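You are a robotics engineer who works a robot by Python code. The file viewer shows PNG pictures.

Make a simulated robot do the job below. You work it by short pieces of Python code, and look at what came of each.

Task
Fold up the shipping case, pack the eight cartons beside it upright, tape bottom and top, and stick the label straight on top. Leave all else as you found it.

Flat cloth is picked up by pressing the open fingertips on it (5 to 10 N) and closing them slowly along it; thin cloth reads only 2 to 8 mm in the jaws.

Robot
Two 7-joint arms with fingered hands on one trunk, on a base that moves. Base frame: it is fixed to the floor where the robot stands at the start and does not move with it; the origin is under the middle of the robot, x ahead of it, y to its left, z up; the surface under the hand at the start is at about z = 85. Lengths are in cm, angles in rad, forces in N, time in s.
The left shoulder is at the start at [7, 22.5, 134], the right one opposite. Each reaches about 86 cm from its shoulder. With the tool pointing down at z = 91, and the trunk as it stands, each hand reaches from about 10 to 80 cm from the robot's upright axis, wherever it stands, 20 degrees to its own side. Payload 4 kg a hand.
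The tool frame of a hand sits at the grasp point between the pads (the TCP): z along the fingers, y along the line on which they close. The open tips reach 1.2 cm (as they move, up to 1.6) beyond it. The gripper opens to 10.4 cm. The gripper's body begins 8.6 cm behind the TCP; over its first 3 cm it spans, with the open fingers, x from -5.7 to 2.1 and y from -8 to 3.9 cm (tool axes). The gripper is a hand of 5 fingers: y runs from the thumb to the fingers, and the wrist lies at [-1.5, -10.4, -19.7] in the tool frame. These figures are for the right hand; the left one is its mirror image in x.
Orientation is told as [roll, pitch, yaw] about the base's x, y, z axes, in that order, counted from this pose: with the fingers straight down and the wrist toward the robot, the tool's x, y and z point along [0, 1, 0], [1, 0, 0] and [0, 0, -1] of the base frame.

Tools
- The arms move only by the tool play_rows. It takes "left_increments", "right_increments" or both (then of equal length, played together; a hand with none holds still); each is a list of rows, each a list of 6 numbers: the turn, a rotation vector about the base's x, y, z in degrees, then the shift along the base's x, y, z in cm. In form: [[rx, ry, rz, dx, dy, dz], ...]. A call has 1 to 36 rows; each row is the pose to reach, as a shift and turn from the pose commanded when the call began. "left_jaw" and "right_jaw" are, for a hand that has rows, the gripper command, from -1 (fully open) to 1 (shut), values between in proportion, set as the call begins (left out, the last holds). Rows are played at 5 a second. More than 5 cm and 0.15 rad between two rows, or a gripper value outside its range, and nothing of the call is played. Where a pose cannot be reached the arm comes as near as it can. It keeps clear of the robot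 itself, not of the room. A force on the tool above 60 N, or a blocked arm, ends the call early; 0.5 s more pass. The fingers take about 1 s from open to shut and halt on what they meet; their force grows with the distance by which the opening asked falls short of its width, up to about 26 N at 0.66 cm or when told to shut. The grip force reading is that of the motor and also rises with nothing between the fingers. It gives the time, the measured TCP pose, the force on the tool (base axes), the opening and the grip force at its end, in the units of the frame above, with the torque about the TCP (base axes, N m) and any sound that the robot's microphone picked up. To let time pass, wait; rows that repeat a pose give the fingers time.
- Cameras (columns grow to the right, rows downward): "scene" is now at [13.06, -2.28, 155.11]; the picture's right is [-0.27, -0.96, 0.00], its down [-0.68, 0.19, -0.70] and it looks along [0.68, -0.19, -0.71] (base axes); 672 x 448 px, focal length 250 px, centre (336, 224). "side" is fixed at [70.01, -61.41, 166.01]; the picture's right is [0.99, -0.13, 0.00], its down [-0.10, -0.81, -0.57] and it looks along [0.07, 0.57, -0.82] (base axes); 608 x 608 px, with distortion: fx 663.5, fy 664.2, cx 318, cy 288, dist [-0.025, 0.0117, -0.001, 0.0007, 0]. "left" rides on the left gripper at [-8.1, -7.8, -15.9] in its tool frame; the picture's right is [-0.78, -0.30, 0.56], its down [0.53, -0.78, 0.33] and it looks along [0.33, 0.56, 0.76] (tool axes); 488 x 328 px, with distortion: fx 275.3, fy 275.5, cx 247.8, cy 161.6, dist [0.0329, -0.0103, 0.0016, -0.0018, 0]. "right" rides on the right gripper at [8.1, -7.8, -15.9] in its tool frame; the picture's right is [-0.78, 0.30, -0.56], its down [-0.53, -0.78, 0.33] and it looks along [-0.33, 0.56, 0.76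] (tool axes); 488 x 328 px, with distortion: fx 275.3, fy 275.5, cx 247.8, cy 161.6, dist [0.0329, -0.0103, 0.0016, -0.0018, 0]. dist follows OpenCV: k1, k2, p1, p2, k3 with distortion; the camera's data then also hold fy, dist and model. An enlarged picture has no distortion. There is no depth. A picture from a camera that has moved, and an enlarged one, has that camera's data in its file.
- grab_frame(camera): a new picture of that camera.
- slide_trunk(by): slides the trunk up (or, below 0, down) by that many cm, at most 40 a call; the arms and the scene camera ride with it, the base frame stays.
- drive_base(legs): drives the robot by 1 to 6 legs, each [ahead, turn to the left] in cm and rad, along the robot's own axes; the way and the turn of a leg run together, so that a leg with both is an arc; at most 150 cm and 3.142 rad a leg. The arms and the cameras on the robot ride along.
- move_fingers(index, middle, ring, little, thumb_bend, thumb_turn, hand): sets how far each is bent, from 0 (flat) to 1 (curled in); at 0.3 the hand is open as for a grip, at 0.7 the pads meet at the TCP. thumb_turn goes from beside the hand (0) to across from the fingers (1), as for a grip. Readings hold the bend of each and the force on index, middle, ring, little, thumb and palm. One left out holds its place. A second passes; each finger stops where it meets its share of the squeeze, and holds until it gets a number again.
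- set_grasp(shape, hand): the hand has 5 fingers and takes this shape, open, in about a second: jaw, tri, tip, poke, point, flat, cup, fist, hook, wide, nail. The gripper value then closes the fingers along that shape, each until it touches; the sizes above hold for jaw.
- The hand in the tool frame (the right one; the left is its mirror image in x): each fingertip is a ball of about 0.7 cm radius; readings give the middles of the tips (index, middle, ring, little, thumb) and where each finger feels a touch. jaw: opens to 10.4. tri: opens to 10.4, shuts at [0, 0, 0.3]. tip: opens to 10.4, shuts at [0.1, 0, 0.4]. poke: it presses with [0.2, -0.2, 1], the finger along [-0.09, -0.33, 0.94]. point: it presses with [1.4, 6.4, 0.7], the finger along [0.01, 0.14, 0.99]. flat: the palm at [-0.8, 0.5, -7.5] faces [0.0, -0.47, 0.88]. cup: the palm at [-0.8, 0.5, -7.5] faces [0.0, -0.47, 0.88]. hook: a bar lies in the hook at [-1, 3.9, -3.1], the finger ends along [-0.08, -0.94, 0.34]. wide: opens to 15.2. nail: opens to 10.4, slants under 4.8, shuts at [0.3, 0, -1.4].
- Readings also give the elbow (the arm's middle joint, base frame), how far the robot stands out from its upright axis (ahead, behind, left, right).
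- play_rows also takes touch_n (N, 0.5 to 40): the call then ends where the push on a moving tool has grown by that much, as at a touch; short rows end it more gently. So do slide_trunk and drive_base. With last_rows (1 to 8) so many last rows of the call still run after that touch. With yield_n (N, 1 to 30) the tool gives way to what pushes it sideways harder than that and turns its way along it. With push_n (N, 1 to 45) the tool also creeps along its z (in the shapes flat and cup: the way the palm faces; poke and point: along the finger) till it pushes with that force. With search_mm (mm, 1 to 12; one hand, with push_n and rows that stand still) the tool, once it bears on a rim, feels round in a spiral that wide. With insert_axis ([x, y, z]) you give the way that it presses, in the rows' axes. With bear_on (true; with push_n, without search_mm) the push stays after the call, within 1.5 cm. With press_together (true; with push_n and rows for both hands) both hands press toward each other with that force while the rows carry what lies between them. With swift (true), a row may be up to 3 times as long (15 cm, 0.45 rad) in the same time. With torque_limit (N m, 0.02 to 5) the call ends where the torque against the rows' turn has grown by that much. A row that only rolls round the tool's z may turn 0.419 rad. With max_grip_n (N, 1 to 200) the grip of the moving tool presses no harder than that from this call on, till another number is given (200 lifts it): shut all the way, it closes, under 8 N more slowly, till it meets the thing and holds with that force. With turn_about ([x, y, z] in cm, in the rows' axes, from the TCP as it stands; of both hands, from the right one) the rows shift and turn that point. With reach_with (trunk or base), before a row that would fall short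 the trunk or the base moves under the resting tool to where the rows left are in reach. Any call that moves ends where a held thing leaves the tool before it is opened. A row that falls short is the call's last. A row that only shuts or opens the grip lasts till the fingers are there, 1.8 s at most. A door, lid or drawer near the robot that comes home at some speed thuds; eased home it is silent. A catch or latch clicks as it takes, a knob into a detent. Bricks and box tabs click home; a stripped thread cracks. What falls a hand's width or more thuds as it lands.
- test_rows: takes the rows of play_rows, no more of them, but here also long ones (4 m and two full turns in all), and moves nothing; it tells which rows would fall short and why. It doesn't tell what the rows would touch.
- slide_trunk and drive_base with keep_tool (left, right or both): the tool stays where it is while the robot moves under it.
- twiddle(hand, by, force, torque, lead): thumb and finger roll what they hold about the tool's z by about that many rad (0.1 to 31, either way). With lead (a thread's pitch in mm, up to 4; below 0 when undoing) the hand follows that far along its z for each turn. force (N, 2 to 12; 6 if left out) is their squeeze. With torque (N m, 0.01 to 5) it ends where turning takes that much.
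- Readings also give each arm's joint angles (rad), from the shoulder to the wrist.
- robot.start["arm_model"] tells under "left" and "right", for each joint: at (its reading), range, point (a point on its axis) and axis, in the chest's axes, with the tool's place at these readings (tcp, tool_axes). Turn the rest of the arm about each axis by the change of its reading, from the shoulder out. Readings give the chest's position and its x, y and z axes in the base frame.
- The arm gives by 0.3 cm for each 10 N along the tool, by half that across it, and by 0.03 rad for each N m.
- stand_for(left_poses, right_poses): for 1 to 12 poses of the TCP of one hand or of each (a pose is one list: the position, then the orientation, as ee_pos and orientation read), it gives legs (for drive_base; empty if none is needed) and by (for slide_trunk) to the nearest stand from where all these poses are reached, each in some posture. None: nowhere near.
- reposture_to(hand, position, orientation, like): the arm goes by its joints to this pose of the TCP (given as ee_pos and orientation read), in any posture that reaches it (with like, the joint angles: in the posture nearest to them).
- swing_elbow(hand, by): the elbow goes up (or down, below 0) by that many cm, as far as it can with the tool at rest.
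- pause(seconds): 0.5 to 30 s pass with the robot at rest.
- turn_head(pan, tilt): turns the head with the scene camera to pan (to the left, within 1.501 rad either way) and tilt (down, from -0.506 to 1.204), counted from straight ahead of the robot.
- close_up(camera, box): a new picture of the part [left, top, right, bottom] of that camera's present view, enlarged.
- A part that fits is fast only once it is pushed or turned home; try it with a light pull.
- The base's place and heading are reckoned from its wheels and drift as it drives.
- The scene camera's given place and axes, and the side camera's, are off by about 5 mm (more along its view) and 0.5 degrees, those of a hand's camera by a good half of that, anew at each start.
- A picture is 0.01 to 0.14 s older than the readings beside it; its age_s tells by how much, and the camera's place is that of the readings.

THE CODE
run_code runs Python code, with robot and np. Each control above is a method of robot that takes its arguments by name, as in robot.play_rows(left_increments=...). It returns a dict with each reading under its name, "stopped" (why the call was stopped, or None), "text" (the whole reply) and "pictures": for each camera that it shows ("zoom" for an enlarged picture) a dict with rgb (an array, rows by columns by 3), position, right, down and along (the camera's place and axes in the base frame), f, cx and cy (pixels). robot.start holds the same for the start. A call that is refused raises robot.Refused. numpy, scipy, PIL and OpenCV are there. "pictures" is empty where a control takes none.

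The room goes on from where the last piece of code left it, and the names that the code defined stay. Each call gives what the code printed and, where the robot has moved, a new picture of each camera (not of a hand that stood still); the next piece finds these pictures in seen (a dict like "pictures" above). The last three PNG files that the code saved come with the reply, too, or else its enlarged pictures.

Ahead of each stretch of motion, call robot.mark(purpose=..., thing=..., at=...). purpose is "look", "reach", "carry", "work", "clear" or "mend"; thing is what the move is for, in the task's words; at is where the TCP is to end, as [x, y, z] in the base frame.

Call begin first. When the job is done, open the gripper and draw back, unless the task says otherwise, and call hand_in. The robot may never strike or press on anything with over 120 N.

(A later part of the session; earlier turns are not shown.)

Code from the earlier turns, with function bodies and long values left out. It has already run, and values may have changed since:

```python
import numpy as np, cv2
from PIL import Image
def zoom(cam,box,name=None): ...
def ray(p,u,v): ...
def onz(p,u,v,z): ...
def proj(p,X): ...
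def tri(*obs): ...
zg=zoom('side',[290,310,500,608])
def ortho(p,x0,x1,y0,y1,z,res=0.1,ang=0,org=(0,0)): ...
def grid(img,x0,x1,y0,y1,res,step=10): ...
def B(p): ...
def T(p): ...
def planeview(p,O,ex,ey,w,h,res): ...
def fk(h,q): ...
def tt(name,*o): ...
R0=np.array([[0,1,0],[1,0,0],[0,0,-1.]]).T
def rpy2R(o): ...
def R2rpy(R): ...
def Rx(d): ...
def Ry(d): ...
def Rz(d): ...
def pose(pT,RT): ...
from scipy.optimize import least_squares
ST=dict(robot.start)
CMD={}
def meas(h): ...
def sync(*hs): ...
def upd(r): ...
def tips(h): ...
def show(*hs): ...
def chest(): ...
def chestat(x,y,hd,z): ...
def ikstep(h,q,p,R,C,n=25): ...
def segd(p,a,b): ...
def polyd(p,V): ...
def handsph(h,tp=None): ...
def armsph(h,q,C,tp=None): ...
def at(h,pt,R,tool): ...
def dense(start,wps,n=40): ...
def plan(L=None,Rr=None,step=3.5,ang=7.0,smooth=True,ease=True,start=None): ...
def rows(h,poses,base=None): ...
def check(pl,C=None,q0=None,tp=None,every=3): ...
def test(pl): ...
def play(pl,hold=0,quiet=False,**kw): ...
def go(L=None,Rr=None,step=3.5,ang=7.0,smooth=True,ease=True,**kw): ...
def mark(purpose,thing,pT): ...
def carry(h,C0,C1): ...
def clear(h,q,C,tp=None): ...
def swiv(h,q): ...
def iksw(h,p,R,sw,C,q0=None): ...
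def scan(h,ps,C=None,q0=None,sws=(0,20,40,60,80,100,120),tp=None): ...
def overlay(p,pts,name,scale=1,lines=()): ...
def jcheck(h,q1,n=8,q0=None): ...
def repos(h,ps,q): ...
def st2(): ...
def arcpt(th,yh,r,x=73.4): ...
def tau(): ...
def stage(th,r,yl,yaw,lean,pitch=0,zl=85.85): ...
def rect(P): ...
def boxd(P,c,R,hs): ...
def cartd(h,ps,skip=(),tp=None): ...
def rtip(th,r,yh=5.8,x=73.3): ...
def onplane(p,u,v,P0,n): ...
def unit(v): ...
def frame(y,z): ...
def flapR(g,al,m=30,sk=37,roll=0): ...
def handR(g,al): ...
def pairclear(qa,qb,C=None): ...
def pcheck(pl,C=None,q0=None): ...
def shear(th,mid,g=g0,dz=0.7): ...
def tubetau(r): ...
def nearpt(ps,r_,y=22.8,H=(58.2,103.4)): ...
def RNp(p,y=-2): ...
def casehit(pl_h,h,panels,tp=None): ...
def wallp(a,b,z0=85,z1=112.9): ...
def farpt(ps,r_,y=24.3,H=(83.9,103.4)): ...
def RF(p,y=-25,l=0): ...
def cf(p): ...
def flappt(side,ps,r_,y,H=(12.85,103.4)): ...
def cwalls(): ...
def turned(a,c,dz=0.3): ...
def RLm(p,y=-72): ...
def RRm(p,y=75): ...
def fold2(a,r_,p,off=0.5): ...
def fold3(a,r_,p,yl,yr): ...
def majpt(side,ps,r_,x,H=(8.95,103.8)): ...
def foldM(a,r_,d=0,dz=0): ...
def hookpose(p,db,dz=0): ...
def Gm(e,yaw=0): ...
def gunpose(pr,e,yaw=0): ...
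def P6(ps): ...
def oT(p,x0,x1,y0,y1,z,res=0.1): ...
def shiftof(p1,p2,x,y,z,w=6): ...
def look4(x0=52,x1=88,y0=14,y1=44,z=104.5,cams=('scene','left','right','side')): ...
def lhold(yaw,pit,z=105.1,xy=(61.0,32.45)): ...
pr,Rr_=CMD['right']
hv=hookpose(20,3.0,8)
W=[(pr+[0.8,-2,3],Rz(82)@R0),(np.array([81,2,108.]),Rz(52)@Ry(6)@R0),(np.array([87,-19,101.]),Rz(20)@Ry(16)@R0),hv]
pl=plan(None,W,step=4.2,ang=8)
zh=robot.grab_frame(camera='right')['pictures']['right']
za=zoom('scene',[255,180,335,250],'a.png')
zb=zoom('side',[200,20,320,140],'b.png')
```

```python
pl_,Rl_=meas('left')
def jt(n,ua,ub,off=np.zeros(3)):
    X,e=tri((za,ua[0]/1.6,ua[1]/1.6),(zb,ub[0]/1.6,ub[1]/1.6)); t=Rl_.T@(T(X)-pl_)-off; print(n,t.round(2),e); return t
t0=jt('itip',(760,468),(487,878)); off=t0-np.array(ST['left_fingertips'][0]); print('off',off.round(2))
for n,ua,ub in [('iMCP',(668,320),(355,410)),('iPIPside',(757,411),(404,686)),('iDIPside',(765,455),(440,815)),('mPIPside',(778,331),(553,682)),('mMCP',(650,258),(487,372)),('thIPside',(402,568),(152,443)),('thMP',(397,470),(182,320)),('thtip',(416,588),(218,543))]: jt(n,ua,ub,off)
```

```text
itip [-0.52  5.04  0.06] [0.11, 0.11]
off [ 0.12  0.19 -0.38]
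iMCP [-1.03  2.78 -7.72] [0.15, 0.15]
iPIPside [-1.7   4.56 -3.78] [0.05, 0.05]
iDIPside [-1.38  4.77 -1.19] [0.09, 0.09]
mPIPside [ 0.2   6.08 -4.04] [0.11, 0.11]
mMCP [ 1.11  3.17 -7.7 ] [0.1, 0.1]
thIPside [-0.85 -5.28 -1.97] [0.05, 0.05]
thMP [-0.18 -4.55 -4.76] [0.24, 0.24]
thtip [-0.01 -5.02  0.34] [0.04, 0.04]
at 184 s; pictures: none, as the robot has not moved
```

```python
def standT(r):
    if r.get('legs') is None: return None
    x,y,h=ST['robot x, y, heading']
    for a_,t_ in r['legs']:
        if abs(t_)<1e-6: x+=a_*np.cos(h); y+=a_*np.sin(h)
        else: x+=a_/t_*(np.sin(h+t_)-np.sin(h)); y-=a_/t_*(np.cos(h+t_)-np.cos(h)); h+=t_
    return T([x,y,0])[:2].round(1),round(np.degrees(h)+14),r['by'],r['legs']
for x in (100,110,125):
    r=robot.stand_for(right_poses=[P6((np.array([x,0,105.]),R0))],left_poses=[P6((np.array([x,20,105.]),R0))]); print(x,standT(r))
```

```text
100 (array([34.3,  6.9]), 9, -10.0, [[0.0, -0.464], [16.77, 0.0], [0.0, -0.059]])
110 None
125 None
at 184 s; pictures: scene, side
```

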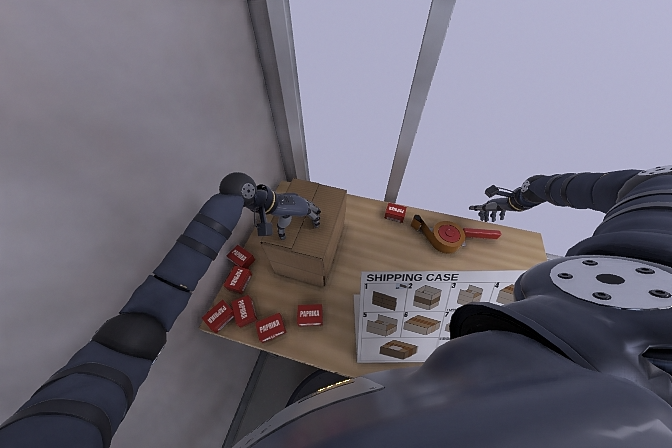

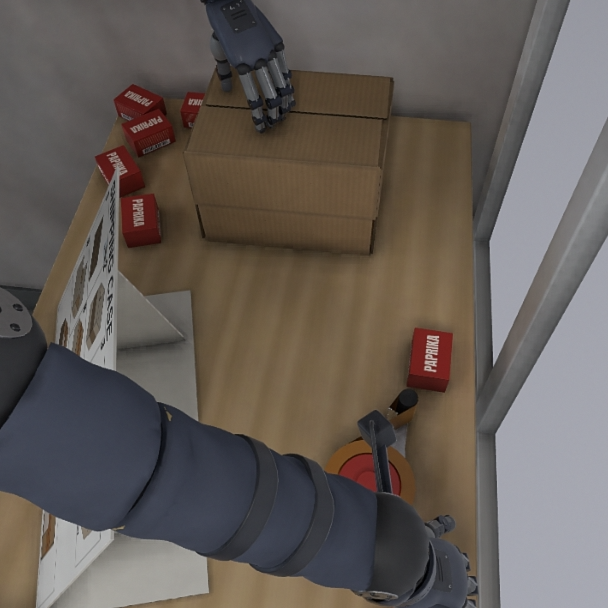

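```python
for nm,x,y,yaw in (('back',-110,0,180),('right',20,-130,-90),('left',20,130,90),('front',104,0,0),('front',107,0,0)):
    d=Rz(yaw)@np.array([0,10,0])
    r=robot.stand_for(right_poses=[P6((np.array([x,y,105.])-d,Rz(yaw)@R0))],left_poses=[P6((np.array([x,y,105.])+d,Rz(yaw)@R0))]); print(nm,x,y,standT(r))
```

```text
back -110 0 (array([-72.3,   7.4]), 24, -10.0, [[0.0, -0.726], [-90.31, 0.0], [0.0, 0.464]])
right 20 -130 None
left 20 130 None
front 104 0 (array([33.2, -3.6]), 9, -20.0, [[0.0, -1.107], [16.77, 0.0], [0.0, 0.583]])
front 107 0 (array([33.2, -3.6]), 9, -20.0, [[0.0, -1.107], [16.77, 0.0], [0.0, 0.583]])
at 184 s; pictures: scene, side
```

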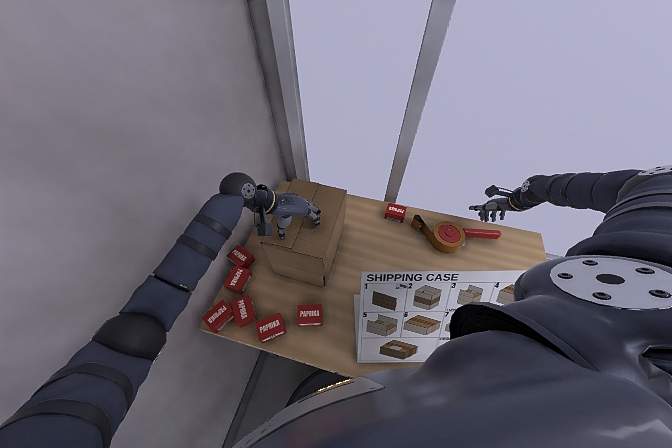

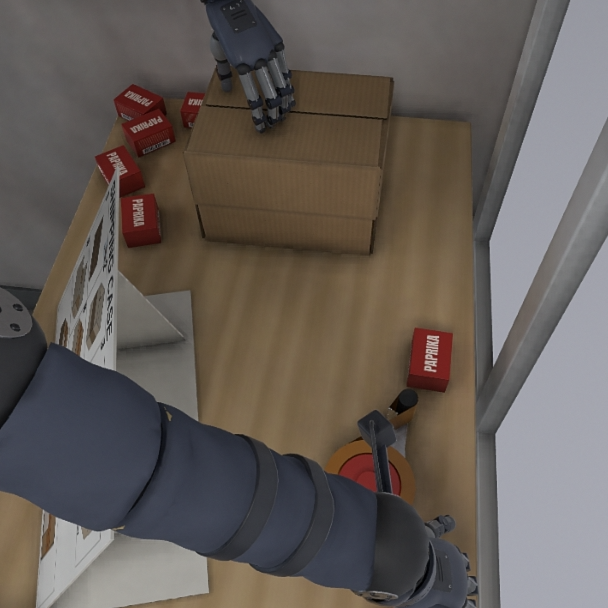

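```python
g1=zoom('right',[150,120,315,250]); g2=zoom('scene',[455,215,515,255])
Image.fromarray(cv2.resize(g1['rgb'],None,fx=2.4,fy=2.4,interpolation=cv2.INTER_CUBIC)).save('a.png')
Image.fromarray(cv2.resize(g2['rgb'],None,fx=1.8,fy=1.8,interpolation=cv2.INTER_CUBIC)).save('b.png')
print(g1['rgb'].shape,T(g1['position']),T(g2['position']))
```

```text
(327, 488, 3) [ 85.5  -20.42 111.93] [ 29.04   8.6  163.71]
at 184 s; pictures: a.png, b.png
```

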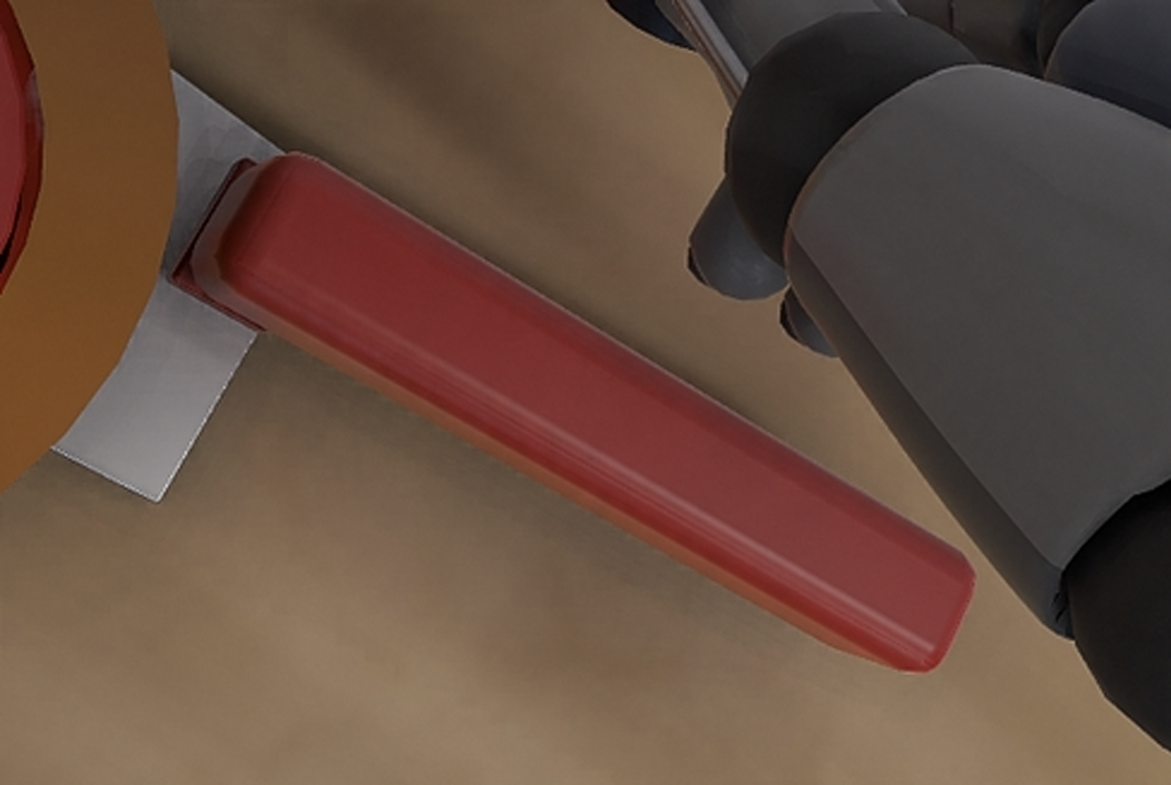

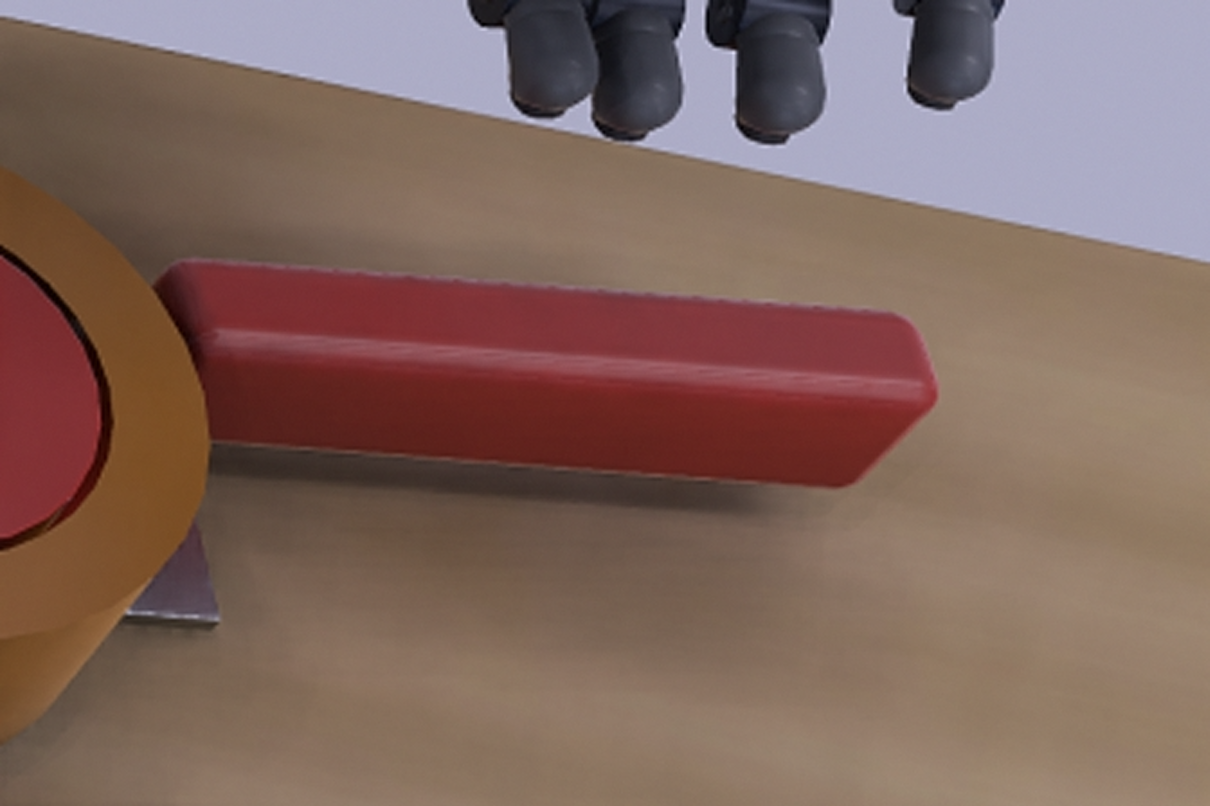

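```python
def t2(n,u1,u2):
    X,e=tri((g1,u1[0]/2.4,u1[1]/2.4),(g2,u2[0]/1.8,u2[1]/1.8)); print(n,T(X).round(2),e); return T(X)
pc=t2('plate corner',(160,500),(218,615))
t2('rear top near',(930,662),(931,388)); t2('rear top far',(968,565),(902,316)); t2('front top far',(293,157),(183,263)); t2('front top near',(228,262),(215,338))
t2('rear bottom near',(845,655),(848,486))
print('hand cam on z=85.2',T(onz(g1,160/2.4,500/2.4,85.2)).round(2),'scene',T(onz(g2,218/1.8,615/1.8,85.2)).round(2))
for z in (89.0,89.4): print(z,[T(onz(g1,u/2.4,v/2.4,z)).round(2) for u,v in((930,670),(975,572),(290,152),(220,265),(600,332),(600,487))])
for z in (86.0,86.4,86.8): print(z,[T(onz(g1,u/2.4,v/2.4,z)).round(2) for u,v in((300,352),(800,634))],[T(onz(g2,u/1.8,v/1.8,z)).round(2) for u,v in((220,444),(835,489))])
```

```text
plate corner [ 85.71 -24.61  85.83] [0.02, 0.02]
rear top near [ 90.71 -34.88  89.87] [0.14, 0.14]
rear top far [ 92.34 -34.64  89.7 ] [0.16, 0.16]
front top far [ 90.08 -22.43  89.99] [0.02, 0.02]
front top near [ 88.42 -22.75  90.21] [0.12, 0.12]
rear bottom near [ 90.43 -34.98  87.18] [0.01, 0.01]
hand cam on z=85.2 [ 85.71 -24.74  85.2 ] scene [ 86.17 -24.86  85.2 ]
89.0 [array([ 90.79, -35.36,  89.  ]), array([ 92.5 , -35.08,  89.  ]), array([ 90.33, -22.43,  89.  ]), array([ 88.54, -22.71,  89.  ]), array([ 91.33, -27.52,  89.  ]), array([ 89.58, -28.97,  89.  ])]
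89.4 [array([ 90.69, -35.1 ,  89.4 ]), array([ 92.38, -34.82,  89.4 ]), array([ 90.24, -22.39,  89.4 ]), array([ 88.48, -22.67,  89.4 ]), array([ 91.23, -27.4 ,  89.4 ]), array([ 89.51, -28.82,  89.4 ])]
86.0 [array([ 88.69, -24.8 ,  86.  ]), array([ 90.43, -34.71,  86.  ])] [array([ 89.37, -24.67,  86.  ]), array([ 91.24, -35.41,  86.  ])]
86.4 [array([ 88.64, -24.73,  86.4 ]), array([ 90.35, -34.49,  86.4 ])] [array([ 89.06, -24.5 ,  86.4 ]), array([ 90.92, -35.18,  86.4 ])]
86.8 [array([ 88.59, -24.67,  86.8 ]), array([ 90.28, -34.27,  86.8 ])] [array([ 88.75, -24.33,  86.8 ]), array([ 90.6 , -34.96,  86.8 ])]
at 184 s; pictures: none, as the robot has not moved
```

```python
def circ(P):
    P=np.array(P)[:,:2]; s=least_squares(lambda c:np.linalg.norm(P-c[:2],axis=1)-c[2],np.r_[P.mean(0),3]); return s.x.round(2),round(float(np.abs(s.fun).max()),2)
outer=[(160,137),(300,195),(363,310),(320,425),(170,489),(50,460),(30,170)]; inner=[(165,190),(312,310),(170,434),(23,310),(275,228),(62,392)]; knob=[(180,264),(232,310),(178,357),(125,310)]
for z in (90.0,90.4,90.8):
    print(z,[circ([T(onz(zh,u/2.2,v/2.2,z)) for u,v in S]) for S in (outer,inner,knob)])
Image.fromarray(np.hstack([grid(oT(p,76,98,-38,-2,z,0.04),76,98,-38,-2,0.04,2) for p,z in ((zh,85.2),)])).save('a.png')
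Image.fromarray(np.hstack([grid(oT(p,76,98,-38,-2,z,0.04),76,98,-38,-2,0.04,2) for p,z in ((zg,85.2),)])).save('b.png')
for yaw in (30,45): print(yaw); scan('right',(np.array([85.7,-17,89.4]),Rz(yaw)@R0),sws=(90,110,130))
```

```text
90.0 [(array([ 85.7 , -17.12,   5.39]), 0.09), (array([ 85.74, -17.09,   3.79]), 0.07), (array([ 85.72, -17.06,   1.43]), 0.02)]
90.4 [(array([ 85.7 , -17.18,   5.29]), 0.09), (array([ 85.74, -17.15,   3.72]), 0.06), (array([ 85.72, -17.12,   1.4 ]), 0.02)]
90.8 [(array([ 85.69, -17.24,   5.19]), 0.09), (array([ 85.73, -17.21,   3.65]), 0.06), (array([ 85.72, -17.18,   1.37]), 0.02)]
30
  sw 90 90 e0.00 sign 1.2(13) wall 58.1(0) elb [ 53. -33. 126.] [-0.3  1.  -0.1  1.2  1.3 -0.4 -0.2]
  sw 110 110 e0.00 sign 3.4(13) wall 58.1(0) elb [ 57. -33. 130.] [-0.1  1.2 -0.5  1.2  1.4 -0.2 -0.1]
  sw 130 130 e0.00 sign 5.7(13) wall 58.1(0) elb [ 61. -31. 134.] [ 0.3  1.3 -1.3  1.2  2.2  0.  -0.6]
45
  sw 90 90 e0.00 sign 1.8(12) wall 58.1(0) elb [ 54. -32. 126.] [-0.2  1.  -0.2  1.1  1.8 -0.5 -0.9]
  sw 110 110 e0.00 sign 4.2(13) wall 58.1(0) elb [ 57. -32. 130.] [-0.   1.2 -0.6  1.1  2.2 -0.3 -1.1]
  sw 130 126 e0.01 sign 6.0(13) wall 58.1(0) elb [ 60. -31. 133.] [ 0.3  1.3 -1.1  1.1  2.8 -0.2 -1.5]
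at 184 s; pictures: a.png, b.png
```

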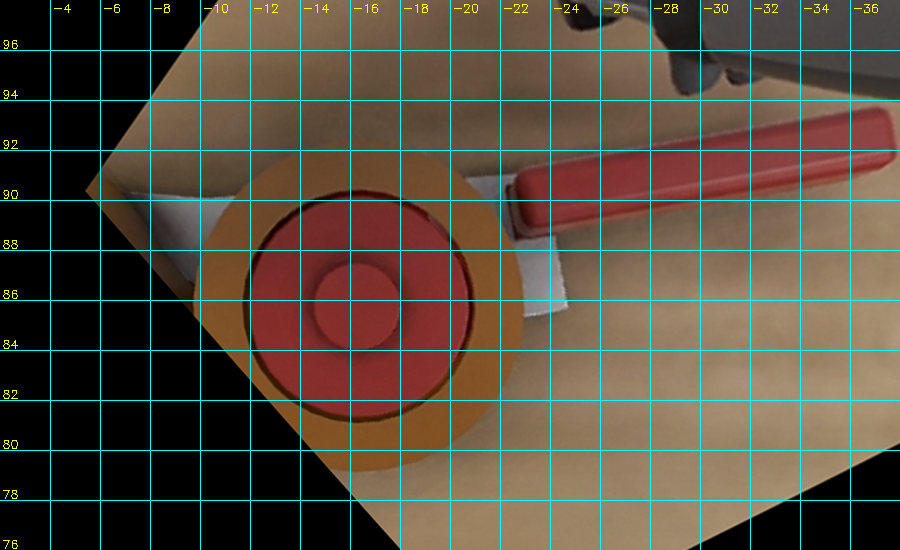

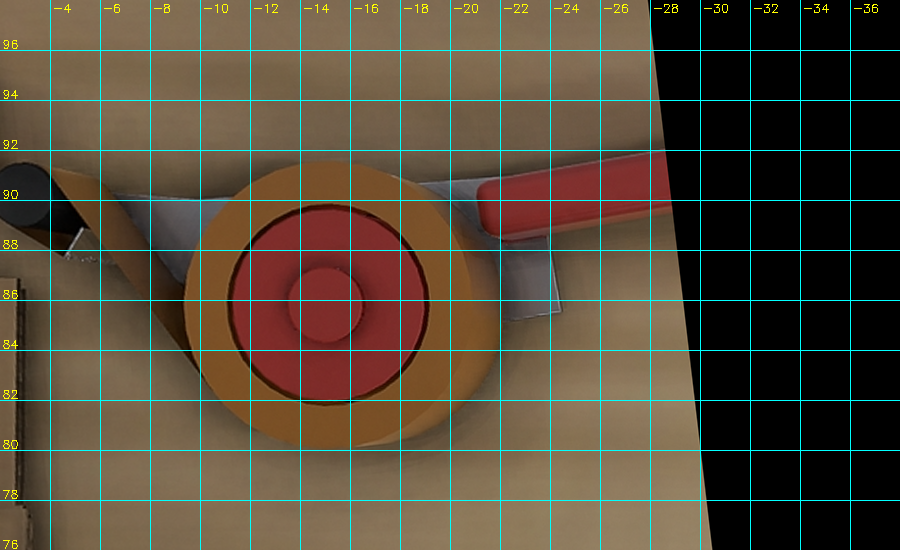

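```python
RC0=np.array([85.72,-17.15,90.4]); GY=9.7
Rg=Rz(48)@Ry(5)@R0
gp=at('right',RC0+[0,0,-1.25],Rg,(-0.35,0,0)); print(gp[0])
W=[(np.array([87.0,-21.5,95.0]),Rz(32)@Ry(10)@R0),(gp[0]+[0,0,3.6],Rg),gp]
WT=[[0.7,8.4,-1.4],[-1.1,8.5,-1.3],[-2.8,8.5,-1.7],[-4.3,8,-3.3],[0,-8.4,-1.3]]
pl=plan(None,W,step=3,ang=7); q=check(pl,every=1,tp={'right':WT}); test(pl)
for p,R in pl['right']: print((np.array(WT)@R.T+p)[[0,1,4]].round(1).tolist())
```

```text
[ 85.46 -16.92  89.15]
r 0 [ 88. -27.  95.] err 0.0 0.0 sign 13.3(13) wall 58.1(0) elb [ 63. -30. 138.] [ 0.9  1.4 -1.8  1.   2.1 -0.5 -0.1]
r 1 [ 88. -26.  95.] err 0.0 0.0 sign 13.1(13) wall 58.1(0) elb [ 62. -31. 139.] [ 0.9  1.4 -1.8  1.1  2.1 -0.4 -0.2]
r 2 [ 88. -24.  95.] err 0.0 0.0 sign 12.7(14) wall 58.1(0) elb [ 62. -31. 139.] [ 0.9  1.4 -1.7  1.1  2.1 -0.3 -0.3]
r 3 [ 87. -22.  95.] err 0.0 0.0 sign 12.2(14) wall 58.1(0) elb [ 62. -32. 139.] [ 0.8  1.4 -1.7  1.2  2.2 -0.3 -0.4]
r 4 [ 87. -21.  95.] err 0.0 0.0 sign 11.8(14) wall 58.1(0) elb [ 62. -32. 139.] [ 0.8  1.4 -1.7  1.2  2.2 -0.3 -0.6]
r 5 [ 86. -18.  94.] err 0.0 0.0 sign 11.0(14) wall 58.1(0) elb [ 62. -32. 138.] [ 0.7  1.4 -1.6  1.2  2.4 -0.2 -0.8]
r 6 [ 85. -17.  93.] err 0.0 0.0 sign 10.0(14) wall 58.1(0) elb [ 62. -31. 137.] [ 0.6  1.4 -1.5  1.2  2.5 -0.3 -1.1]
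r 7 [ 85. -17.  91.] err 0.0 0.0 sign 8.5(13) wall 58.1(0) elb [ 62. -31. 135.] [ 0.5  1.3 -1.4  1.1  2.6 -0.3 -1.3]
r 8 [ 85. -17.  89.] err 0.0 0.0 sign 7.5(13) wall 58.1(0) elb [ 62. -30. 133.] [ 0.5  1.3 -1.4  1.1  2.7 -0.3 -1.3]
TEST: every row is in reach
[[96.3, -24.7, 93.2], [96.7, -26.5, 93.0], [80.8, -28.5, 98.5]]
[[95.8, -22.4, 93.8], [96.4, -24.1, 93.7], [80.6, -27.8, 98.4]]
[[95.1, -20.0, 94.3], [95.9, -21.6, 94.2], [80.4, -27.1, 98.2]]
[[94.3, -17.7, 94.7], [95.3, -19.2, 94.6], [80.2, -26.2, 97.9]]
[[93.3, -15.2, 95.0], [94.4, -16.6, 94.8], [80.1, -25.2, 97.5]]
[[92.0, -12.3, 94.5], [93.2, -13.6, 94.4], [79.8, -23.7, 96.5]]
[[90.8, -10.3, 93.6], [92.1, -11.4, 93.5], [79.8, -23.0, 95.1]]
[[90.6, -10.1, 91.5], [92.0, -11.3, 91.3], [79.9, -23.1, 92.8]]
[[90.6, -10.1, 89.8], [92.0, -11.3, 89.7], [79.9, -23.1, 91.2]]
at 184 s; pictures: scene, side
```

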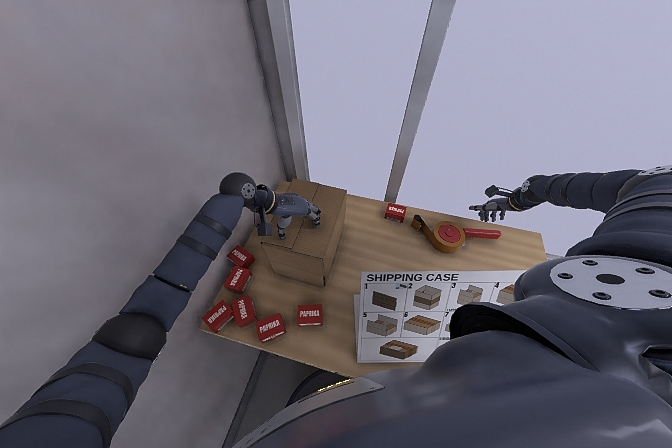

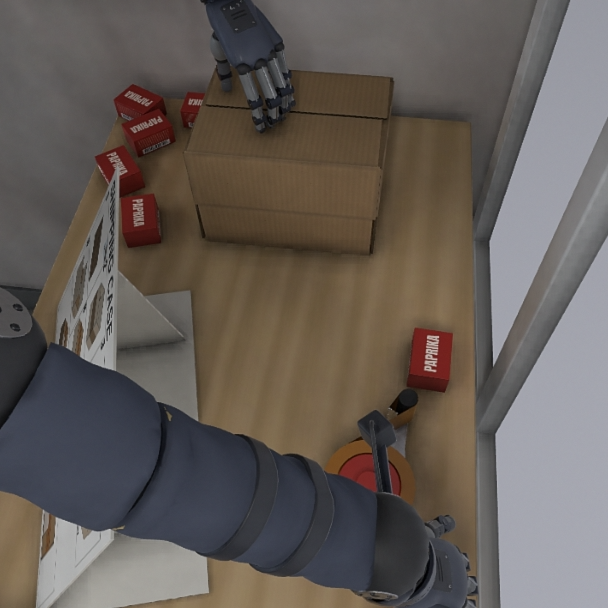

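```python
gp=at('right',RC0+[0,0,-1.5],Rg,(-0.35,0,0))
W=[(np.array([87.0,-21.5,95.0]),Rz(32)@Ry(10)@R0),(gp[0]+[0,0,3.8],Rg),gp]
mark('reach','tape gun',gp[0])
r=upd(robot.set_grasp(shape='wide',hand='right')); print(ST['right_fingertips'])
r=go(None,W,step=3,ang=7,hold=1); print(tips('right').round(2))
z2=zoom('scene',[390,160,530,270],'b.png')
```

```text
[[0.55, 8.12, -1.43], [-1.05, 7.99, -1.2], [-2.78, 7.6, -1.28], [-4.68, 7.39, -3.38], [0.45, -7.98, -1.15]]
["right joints allow a turn about the tool's z of: [0.175, -0.698]"]
right p [ 85.98 -17.13  88.7 ] rpy [ 0.  6. 48.] F [-0.4 -0.2 -0.5] Tq [ 0.01 -0.03 -0.01] w 15.18 ff [0.1, 0.1, 0.1, 0.1, 0.1, 0.1] elb [ 61. -30. 132.] q [ 0.4   1.24 -1.23  1.04  2.55 -0.34 -1.23]
[[ 91.04 -10.6   89.25]
 [ 92.41 -11.67  89.23]
 [ 93.69 -12.76  89.56]
 [ 94.76 -14.31  91.62]
 [ 80.51 -23.21  91.  ]]
at 187 s; pictures: scene, right, side, b.png
```

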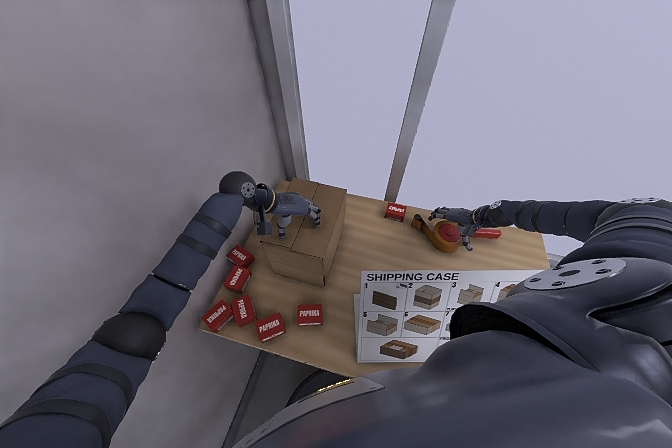

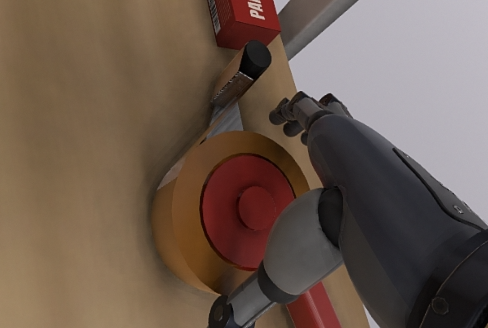

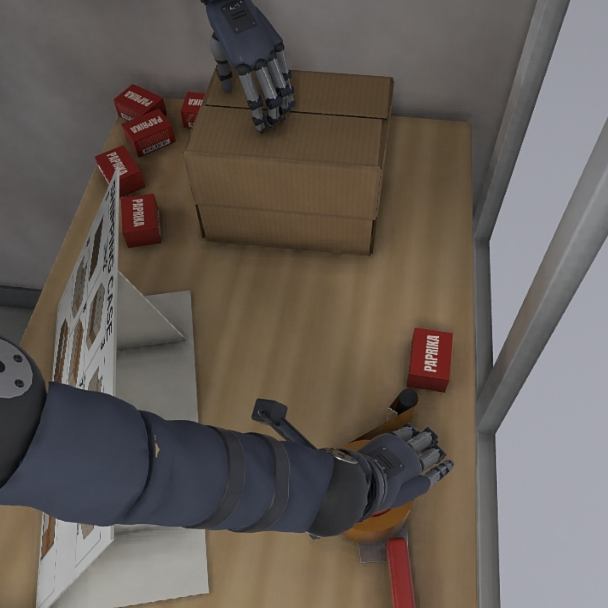

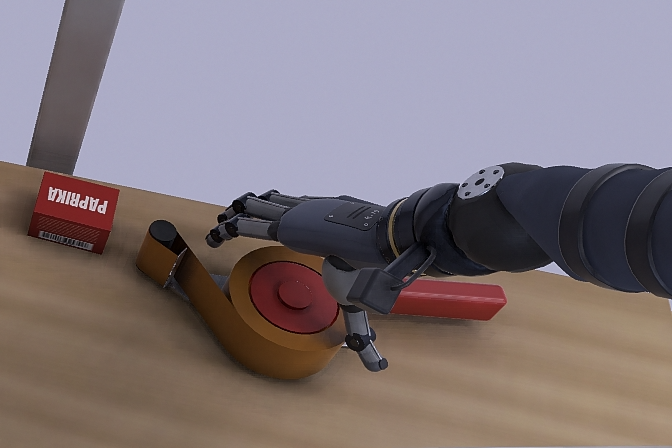

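```python
CMD['right']=(CMD['right'][0]+[-0.3,0.1,-0.1],CMD['right'][1])
r=play({'right':[CMD['right']]*2},right_jaw=1); print(tips('right').round(2)); print(ST['right_fingertips'],ST['right_grip_force']); print([l for l in r['text'].split('\n') if 'touch' in l or 'feel' in l])
z2=zoom('scene',[390,160,530,270],'b.png')
```

```text
["right joints allow a turn about the tool's z of: [0.175, -0.698]"]
right p [ 85.6  -17.36  88.76] rpy [ 0.  6. 48.] F [-1.2 -1.3  3.7] Tq [-0.19  0.18  0.06] w 9.87 ff [15.4, 8.6, 0.0, 0.0, 27.4, 0.0] elb [ 61. -29. 132.] q [ 0.4   1.25 -1.24  1.04  2.54 -0.34 -1.22]
[[ 89.19 -12.52  88.02]
 [ 90.22 -13.79  87.71]
 [ 91.26 -15.03  88.17]
 [ 92.52 -16.16  89.85]
 [ 81.76 -21.86  89.27]]
[[0.56, 6.04, 0.12], [-1.05, 5.82, 0.45], [-2.65, 5.54, 0.02], [-4.34, 5.37, -1.66], [-0.15, -5.94, 0.1]] 26.0
['left_touch: [-, [1.0, 5.05, 1.21], -, -, [-0.32, -5.34, 1.08]]', 'right_touch: [[0.61, 5.19, -2.03], [-0.99, 5.4, 0.38], -, -, [0.13, -5.45, -0.93]]']
at 190 s; pictures: scene, right, side, b.png
```

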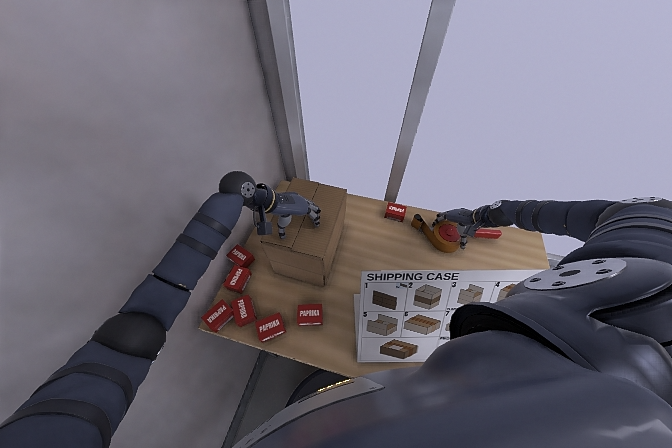

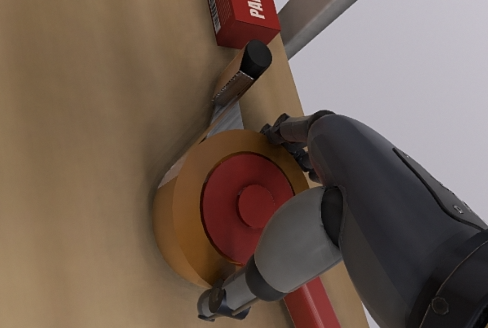

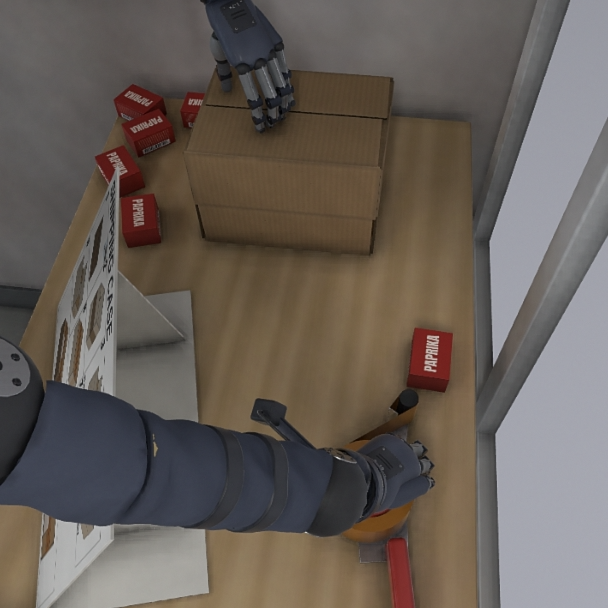

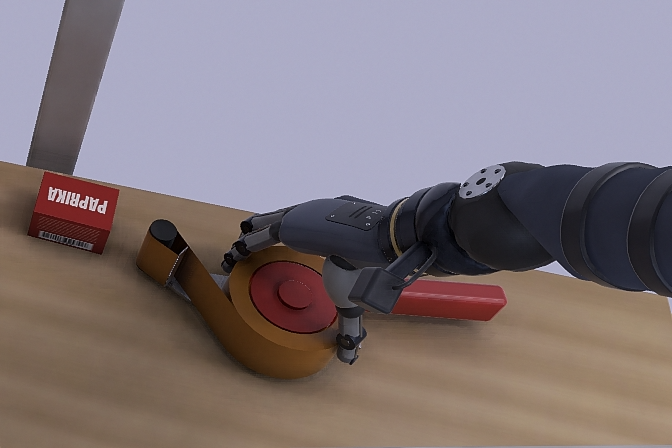

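```python
mark('carry','tape gun',(79.5,28,108))
r=upd(robot.move_fingers(ring=0.55,hand='right')); show('right'); print([l for l in r['text'].split('\n') if 'right_touch' in l])
p,R=CMD['right']
r=go(None,[(p+[0,0,4.0],R)],step=1.5,hold=3); print(ST['right_fingertips']); print(r['text'][-900:])
z2=zoom('scene',[390,160,530,270],'b.png')
```

```text
right p [ 85.76 -17.41  89.01] rpy [ 0.  6. 48.] F [-0.5 -1.4  5. ] Tq [-0.23  0.17  0.11] w 10.69 ff [16.3, 8.9, 7.1, 0.1, 34.9, 0.0] elb [ 61. -30. 133.] q [ 0.41  1.25 -1.25  1.04  2.53 -0.34 -1.21]
['right_touch: [[0.58, 5.2, -2.1], [-0.97, 5.37, 0.38], [-2.87, 4.56, 0.19], -, [0.24, -5.38, -0.88]]']
["right joints allow a turn about the tool's z of: [0.0, -0.873]"]
right p [ 85.84 -17.    92.6 ] rpy [ 0.  6. 48.] F [-0.2 -0.4 -4.1] Tq [0.02 0.04 0.  ] w 10.67 ff [16.5, 8.8, 6.9, 0.1, 30.2, 0.1] elb [ 61. -31. 136.] q [ 0.47  1.36 -1.29  1.2   2.45 -0.32 -1.07]
[[0.56, 6.04, 0.12], [-1.05, 5.82, 0.45], [-3.12, 4.78, 0.1], [-4.35, 5.23, -1.69], [0.22, -6.09, 0.1]]
n force: [0.28, 0.19, -3.87]
right_torque: [0.03, 0.03, 0.0]
right_width: 10.67
right_grip_force: 31.2
right_shape: fingers
right_bend: [0.31, 0.31, 0.39, 0.34, 0.37, 0.96]
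right_finger forces: [16.5, 8.8, 6.9, 0.1, 30.2, 0.1]
right_fingertips: [[0.56, 6.04, 0.12], [-1.05, 5.82, 0.45], [-3.12, 4.78, 0.1], [-4.35, 5.23, -1.69], [0.22, -6.09, 0.1]]
right_touch: [[0.6, 5.2, -2.16], [-0.94, 5.4, 0.42], [-2.94, 4.34, 0.12], -, [0.31, -5.35, -0.8]]
right_joint angles: [0.466, 1.36, -1.293, 1.196, 2.449, -0.318, -1.073]
right_elbow: [51.65, -45.15, 135.81]
right joints allow a turn about the tool's z of: [0.0, -0.873]
trunk travel left (down, up): [-93.2, 0.8]
robot x, y, heading: [18.23, -1.13, 0.436]
stands out: [58.1, 27.0, 30.8, 67.2]
chest position: [18.26, -0.9, 143.51]
chest axes: [[0.905, 0.4254, 0.0004], [-0.4254, 0.905, 0.0006], [-0.0001, -0.0007, 1.0]]
head pan, tilt: [-0.422, 0.951]
at 192 s; pictures: scene, right, side, b.png
```

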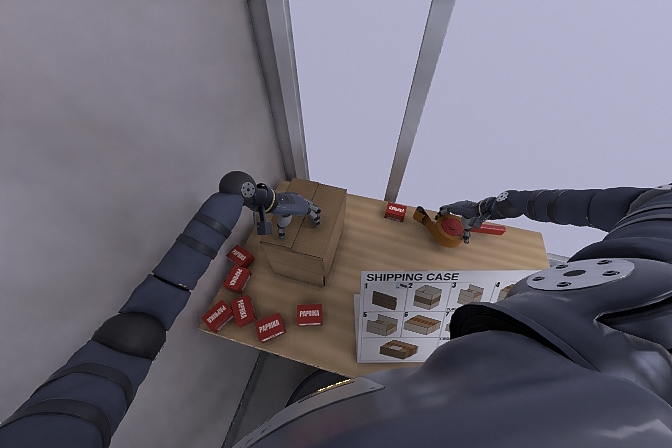

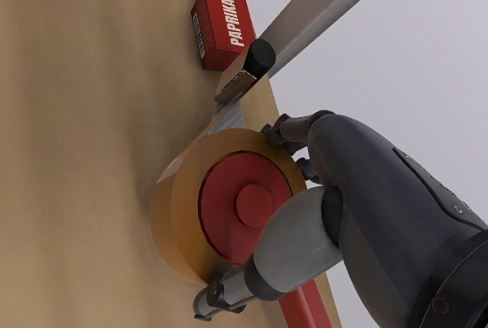

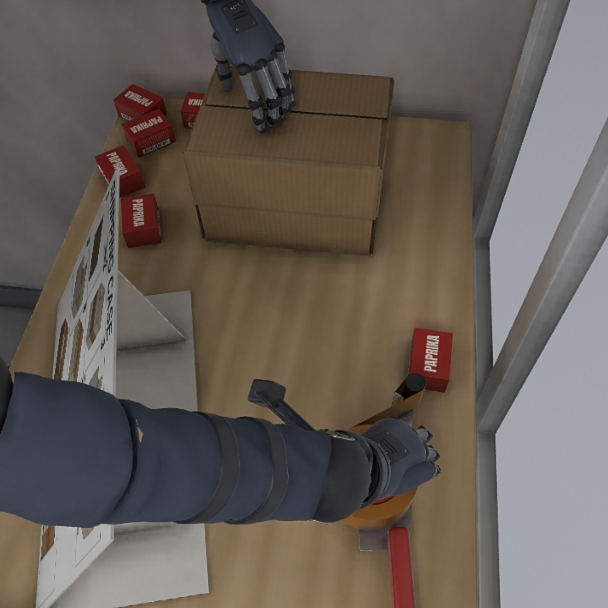

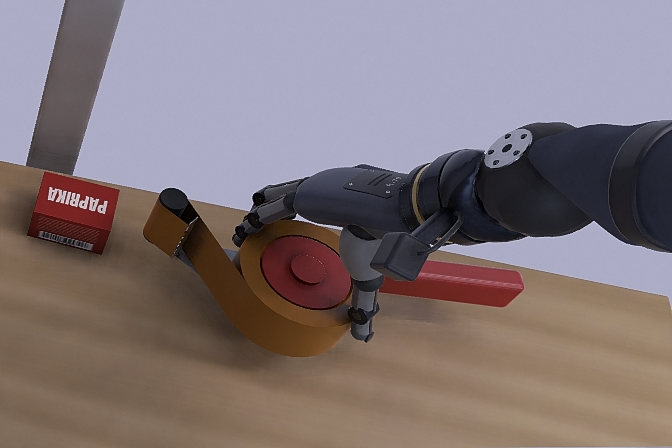

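```python
p,R=CMD['right']; Rp=Rz(-8)@R
off=meas('right')[0]-np.array([85.72,-17.0,0]); off[2]=0
pp_=np.array([78.8,26.2,108.5])
W=[(np.array([85,-13,100.]),R),(np.array([82.5,2,110.]),Rz(-4)@R),(np.array([79.8,19,112.]),Rp),(pp_+[0,0,1.6],Rp)]
pl=plan(None,W,step=3.8,ang=7); check(pl,every=2); test(pl); pcheck(dict(pl,left=[CMD['left']]*len(pl['right'])))
print([p.round(1).tolist() for p,R in pl['right']])
```

```text
r 0 [ 85. -16.  95.] err 0.0 0.0 sign 10.6(14) wall 58.0(0) elb [ 61. -32. 138.] [ 0.5  1.4 -1.3  1.3  2.4 -0.3 -1. ]
r 2 [ 85. -12. 101.] err 0.0 0.0 sign 13.1(18) wall 58.0(0) elb [ 60. -33. 141.] [ 0.8  1.5 -1.5  1.5  1.8 -0.3 -0.4]
r 4 [ 84.  -7. 106.] err 0.0 0.0 sign 16.1(18) wall 55.4(27) elb [ 60. -33. 142.] [ 0.9  1.5 -1.4  1.7  1.4 -0.5  0.1]
r 6 [ 83.  -0. 109.] err 0.0 0.0 sign 18.8(18) wall 49.0(27) elb [ 62. -32. 141.] [ 1.   1.5 -1.3  1.8  1.2 -0.7  0.4]
r 8 [ 82.   6. 111.] err 0.0 0.0 sign 20.2(31) wall 42.3(27) elb [ 64. -28. 139.] [ 1.   1.3 -1.3  1.9  1.  -0.9  0.6]
r 10 [ 81.  14. 112.] err 0.0 0.0 sign 19.5(7) wall 35.1(27) elb [ 67. -23. 136.] [ 1.1  1.1 -1.3  1.8  0.9 -1.   0.8]
r 12 [ 80.  21. 112.] err 0.0 0.0 sign 18.5(7) wall 28.0(27) elb [ 69. -16. 134.] [ 1.1  0.9 -1.3  1.7  0.9 -1.1  0.9]
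r 14 [ 79.  26. 110.] err 0.0 0.0 sign 17.6(7) wall 22.8(27) elb [ 69. -11. 133.] [ 1.1  0.8 -1.3  1.6  0.8 -1.1  0.9]
TEST: every row is in reach
arms apart [(34.0, 0, 0), (34.0, 0, 0), (34.0, 0, 0), (33.5, 24, 18), (30.9, 24, 18), (28.2, 24, 18), (25.5, 24, 18), (22.8, 24, 18), (20.0, 24, 18), (17.3, 24, 18), (14.8, 24, 18), (12.8, 24, 18), (10.8, 21, 18), (7.6, 30, 31), (5.8, 30, 31)]
[[85.1, -16.1, 94.6], [85.1, -14.4, 97.9], [85.0, -12.4, 100.7], [84.6, -9.9, 103.3], [84.1, -6.9, 105.7], [83.5, -3.7, 107.8], [82.9, -0.3, 109.3], [82.3, 3.0, 110.2], [81.8, 6.4, 110.8], [81.2, 10.1, 111.4], [80.6, 13.8, 111.8], [80.0, 17.4, 112.0], [79.5, 21.0, 111.8], [79.0, 24.5, 110.8], [78.8, 26.2, 110.1]]
at 192 s; pictures: scene, side
```

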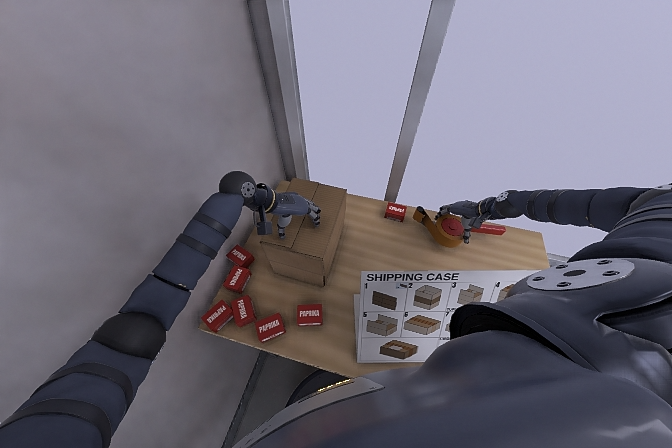

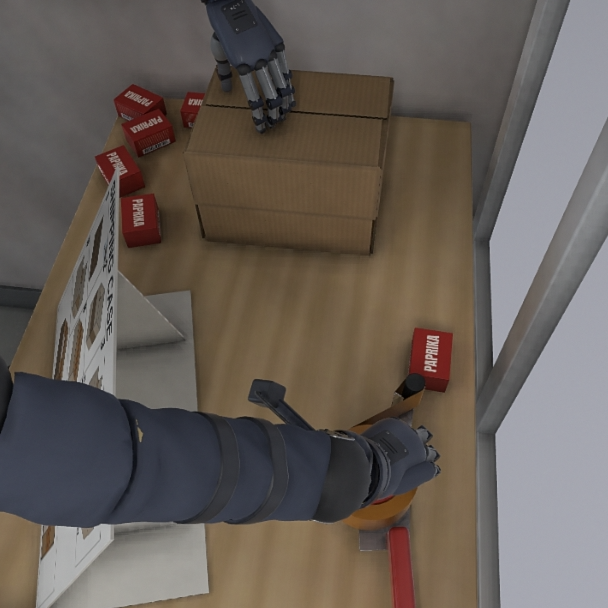

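```python
r=play(pl,hold=1)
r=go(None,[(pp_+[0,0,-0.5],Rp)],step=0.4,ease=False,touch_n=3.5); show()
z2=zoom('scene',[250,150,390,270],'b.png'); z3=zoom('side',[230,40,470,280],'c.png')
```

```text
["right joints allow a turn about the tool's z of: [2.094, -1.92]"]
right p [ 79.47  26.   109.84] rpy [-0.  5. 40.] F [-0.8  0.4 -3.8] Tq [0.02 0.01 0.  ] w 10.59 ff [15.7, 8.7, 6.7, 0.0, 28.9, 0.1] elb [ 68. -11. 132.] q [ 1.06  0.74 -1.23  1.57  0.8  -1.17  0.85]
STOPPED: stopped in row 6 (right hand): the force on the tool changed by as much as was asked; the commanded pose now lies on the row's line, as far along as the tool got
["right joints allow a turn about the tool's z of: [2.094, -1.745]", "stopped in row 6 (right hand): the force on the tool changed by as much as was asked; the commanded pose now lies on the row's line, as far along as the tool got"]
right p [ 79.43  26.1  108.79] rpy [-0.  6. 40.] F [-0.  -0.6 -0.4] Tq [ 0.04  0.03 -0.01] w 10.59 ff [15.8, 8.7, 6.8, 0.0, 29.6, 0.1] elb [ 68. -11. 131.] q [ 1.04  0.73 -1.23  1.55  0.78 -1.15  0.85]
left p [ 64.44  28.64 105.76] rpy [  0.  -1. -48.] F [0.1 0.5 2.9] Tq [-0.06 -0.09  0.  ] w 8.39 ff [0.0, 2.4, 0.1, 0.0, 0.4, 0.0] elb [ 28.  41. 121.] q [ 0.79  0.07 -0.91  1.28  1.06 -1.24 -0.71]
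right p [ 79.43  26.1  108.79] rpy [-0.  6. 40.] F [-0.  -0.6 -0.4] Tq [ 0.04  0.03 -0.01] w 10.59 ff [15.8, 8.7, 6.8, 0.0, 29.6, 0.1] elb [ 68. -11. 131.] q [ 1.04  0.73 -1.23  1.55  0.78 -1.15  0.85]
at 198 s; pictures: scene, right, side, b.png, c.png
```

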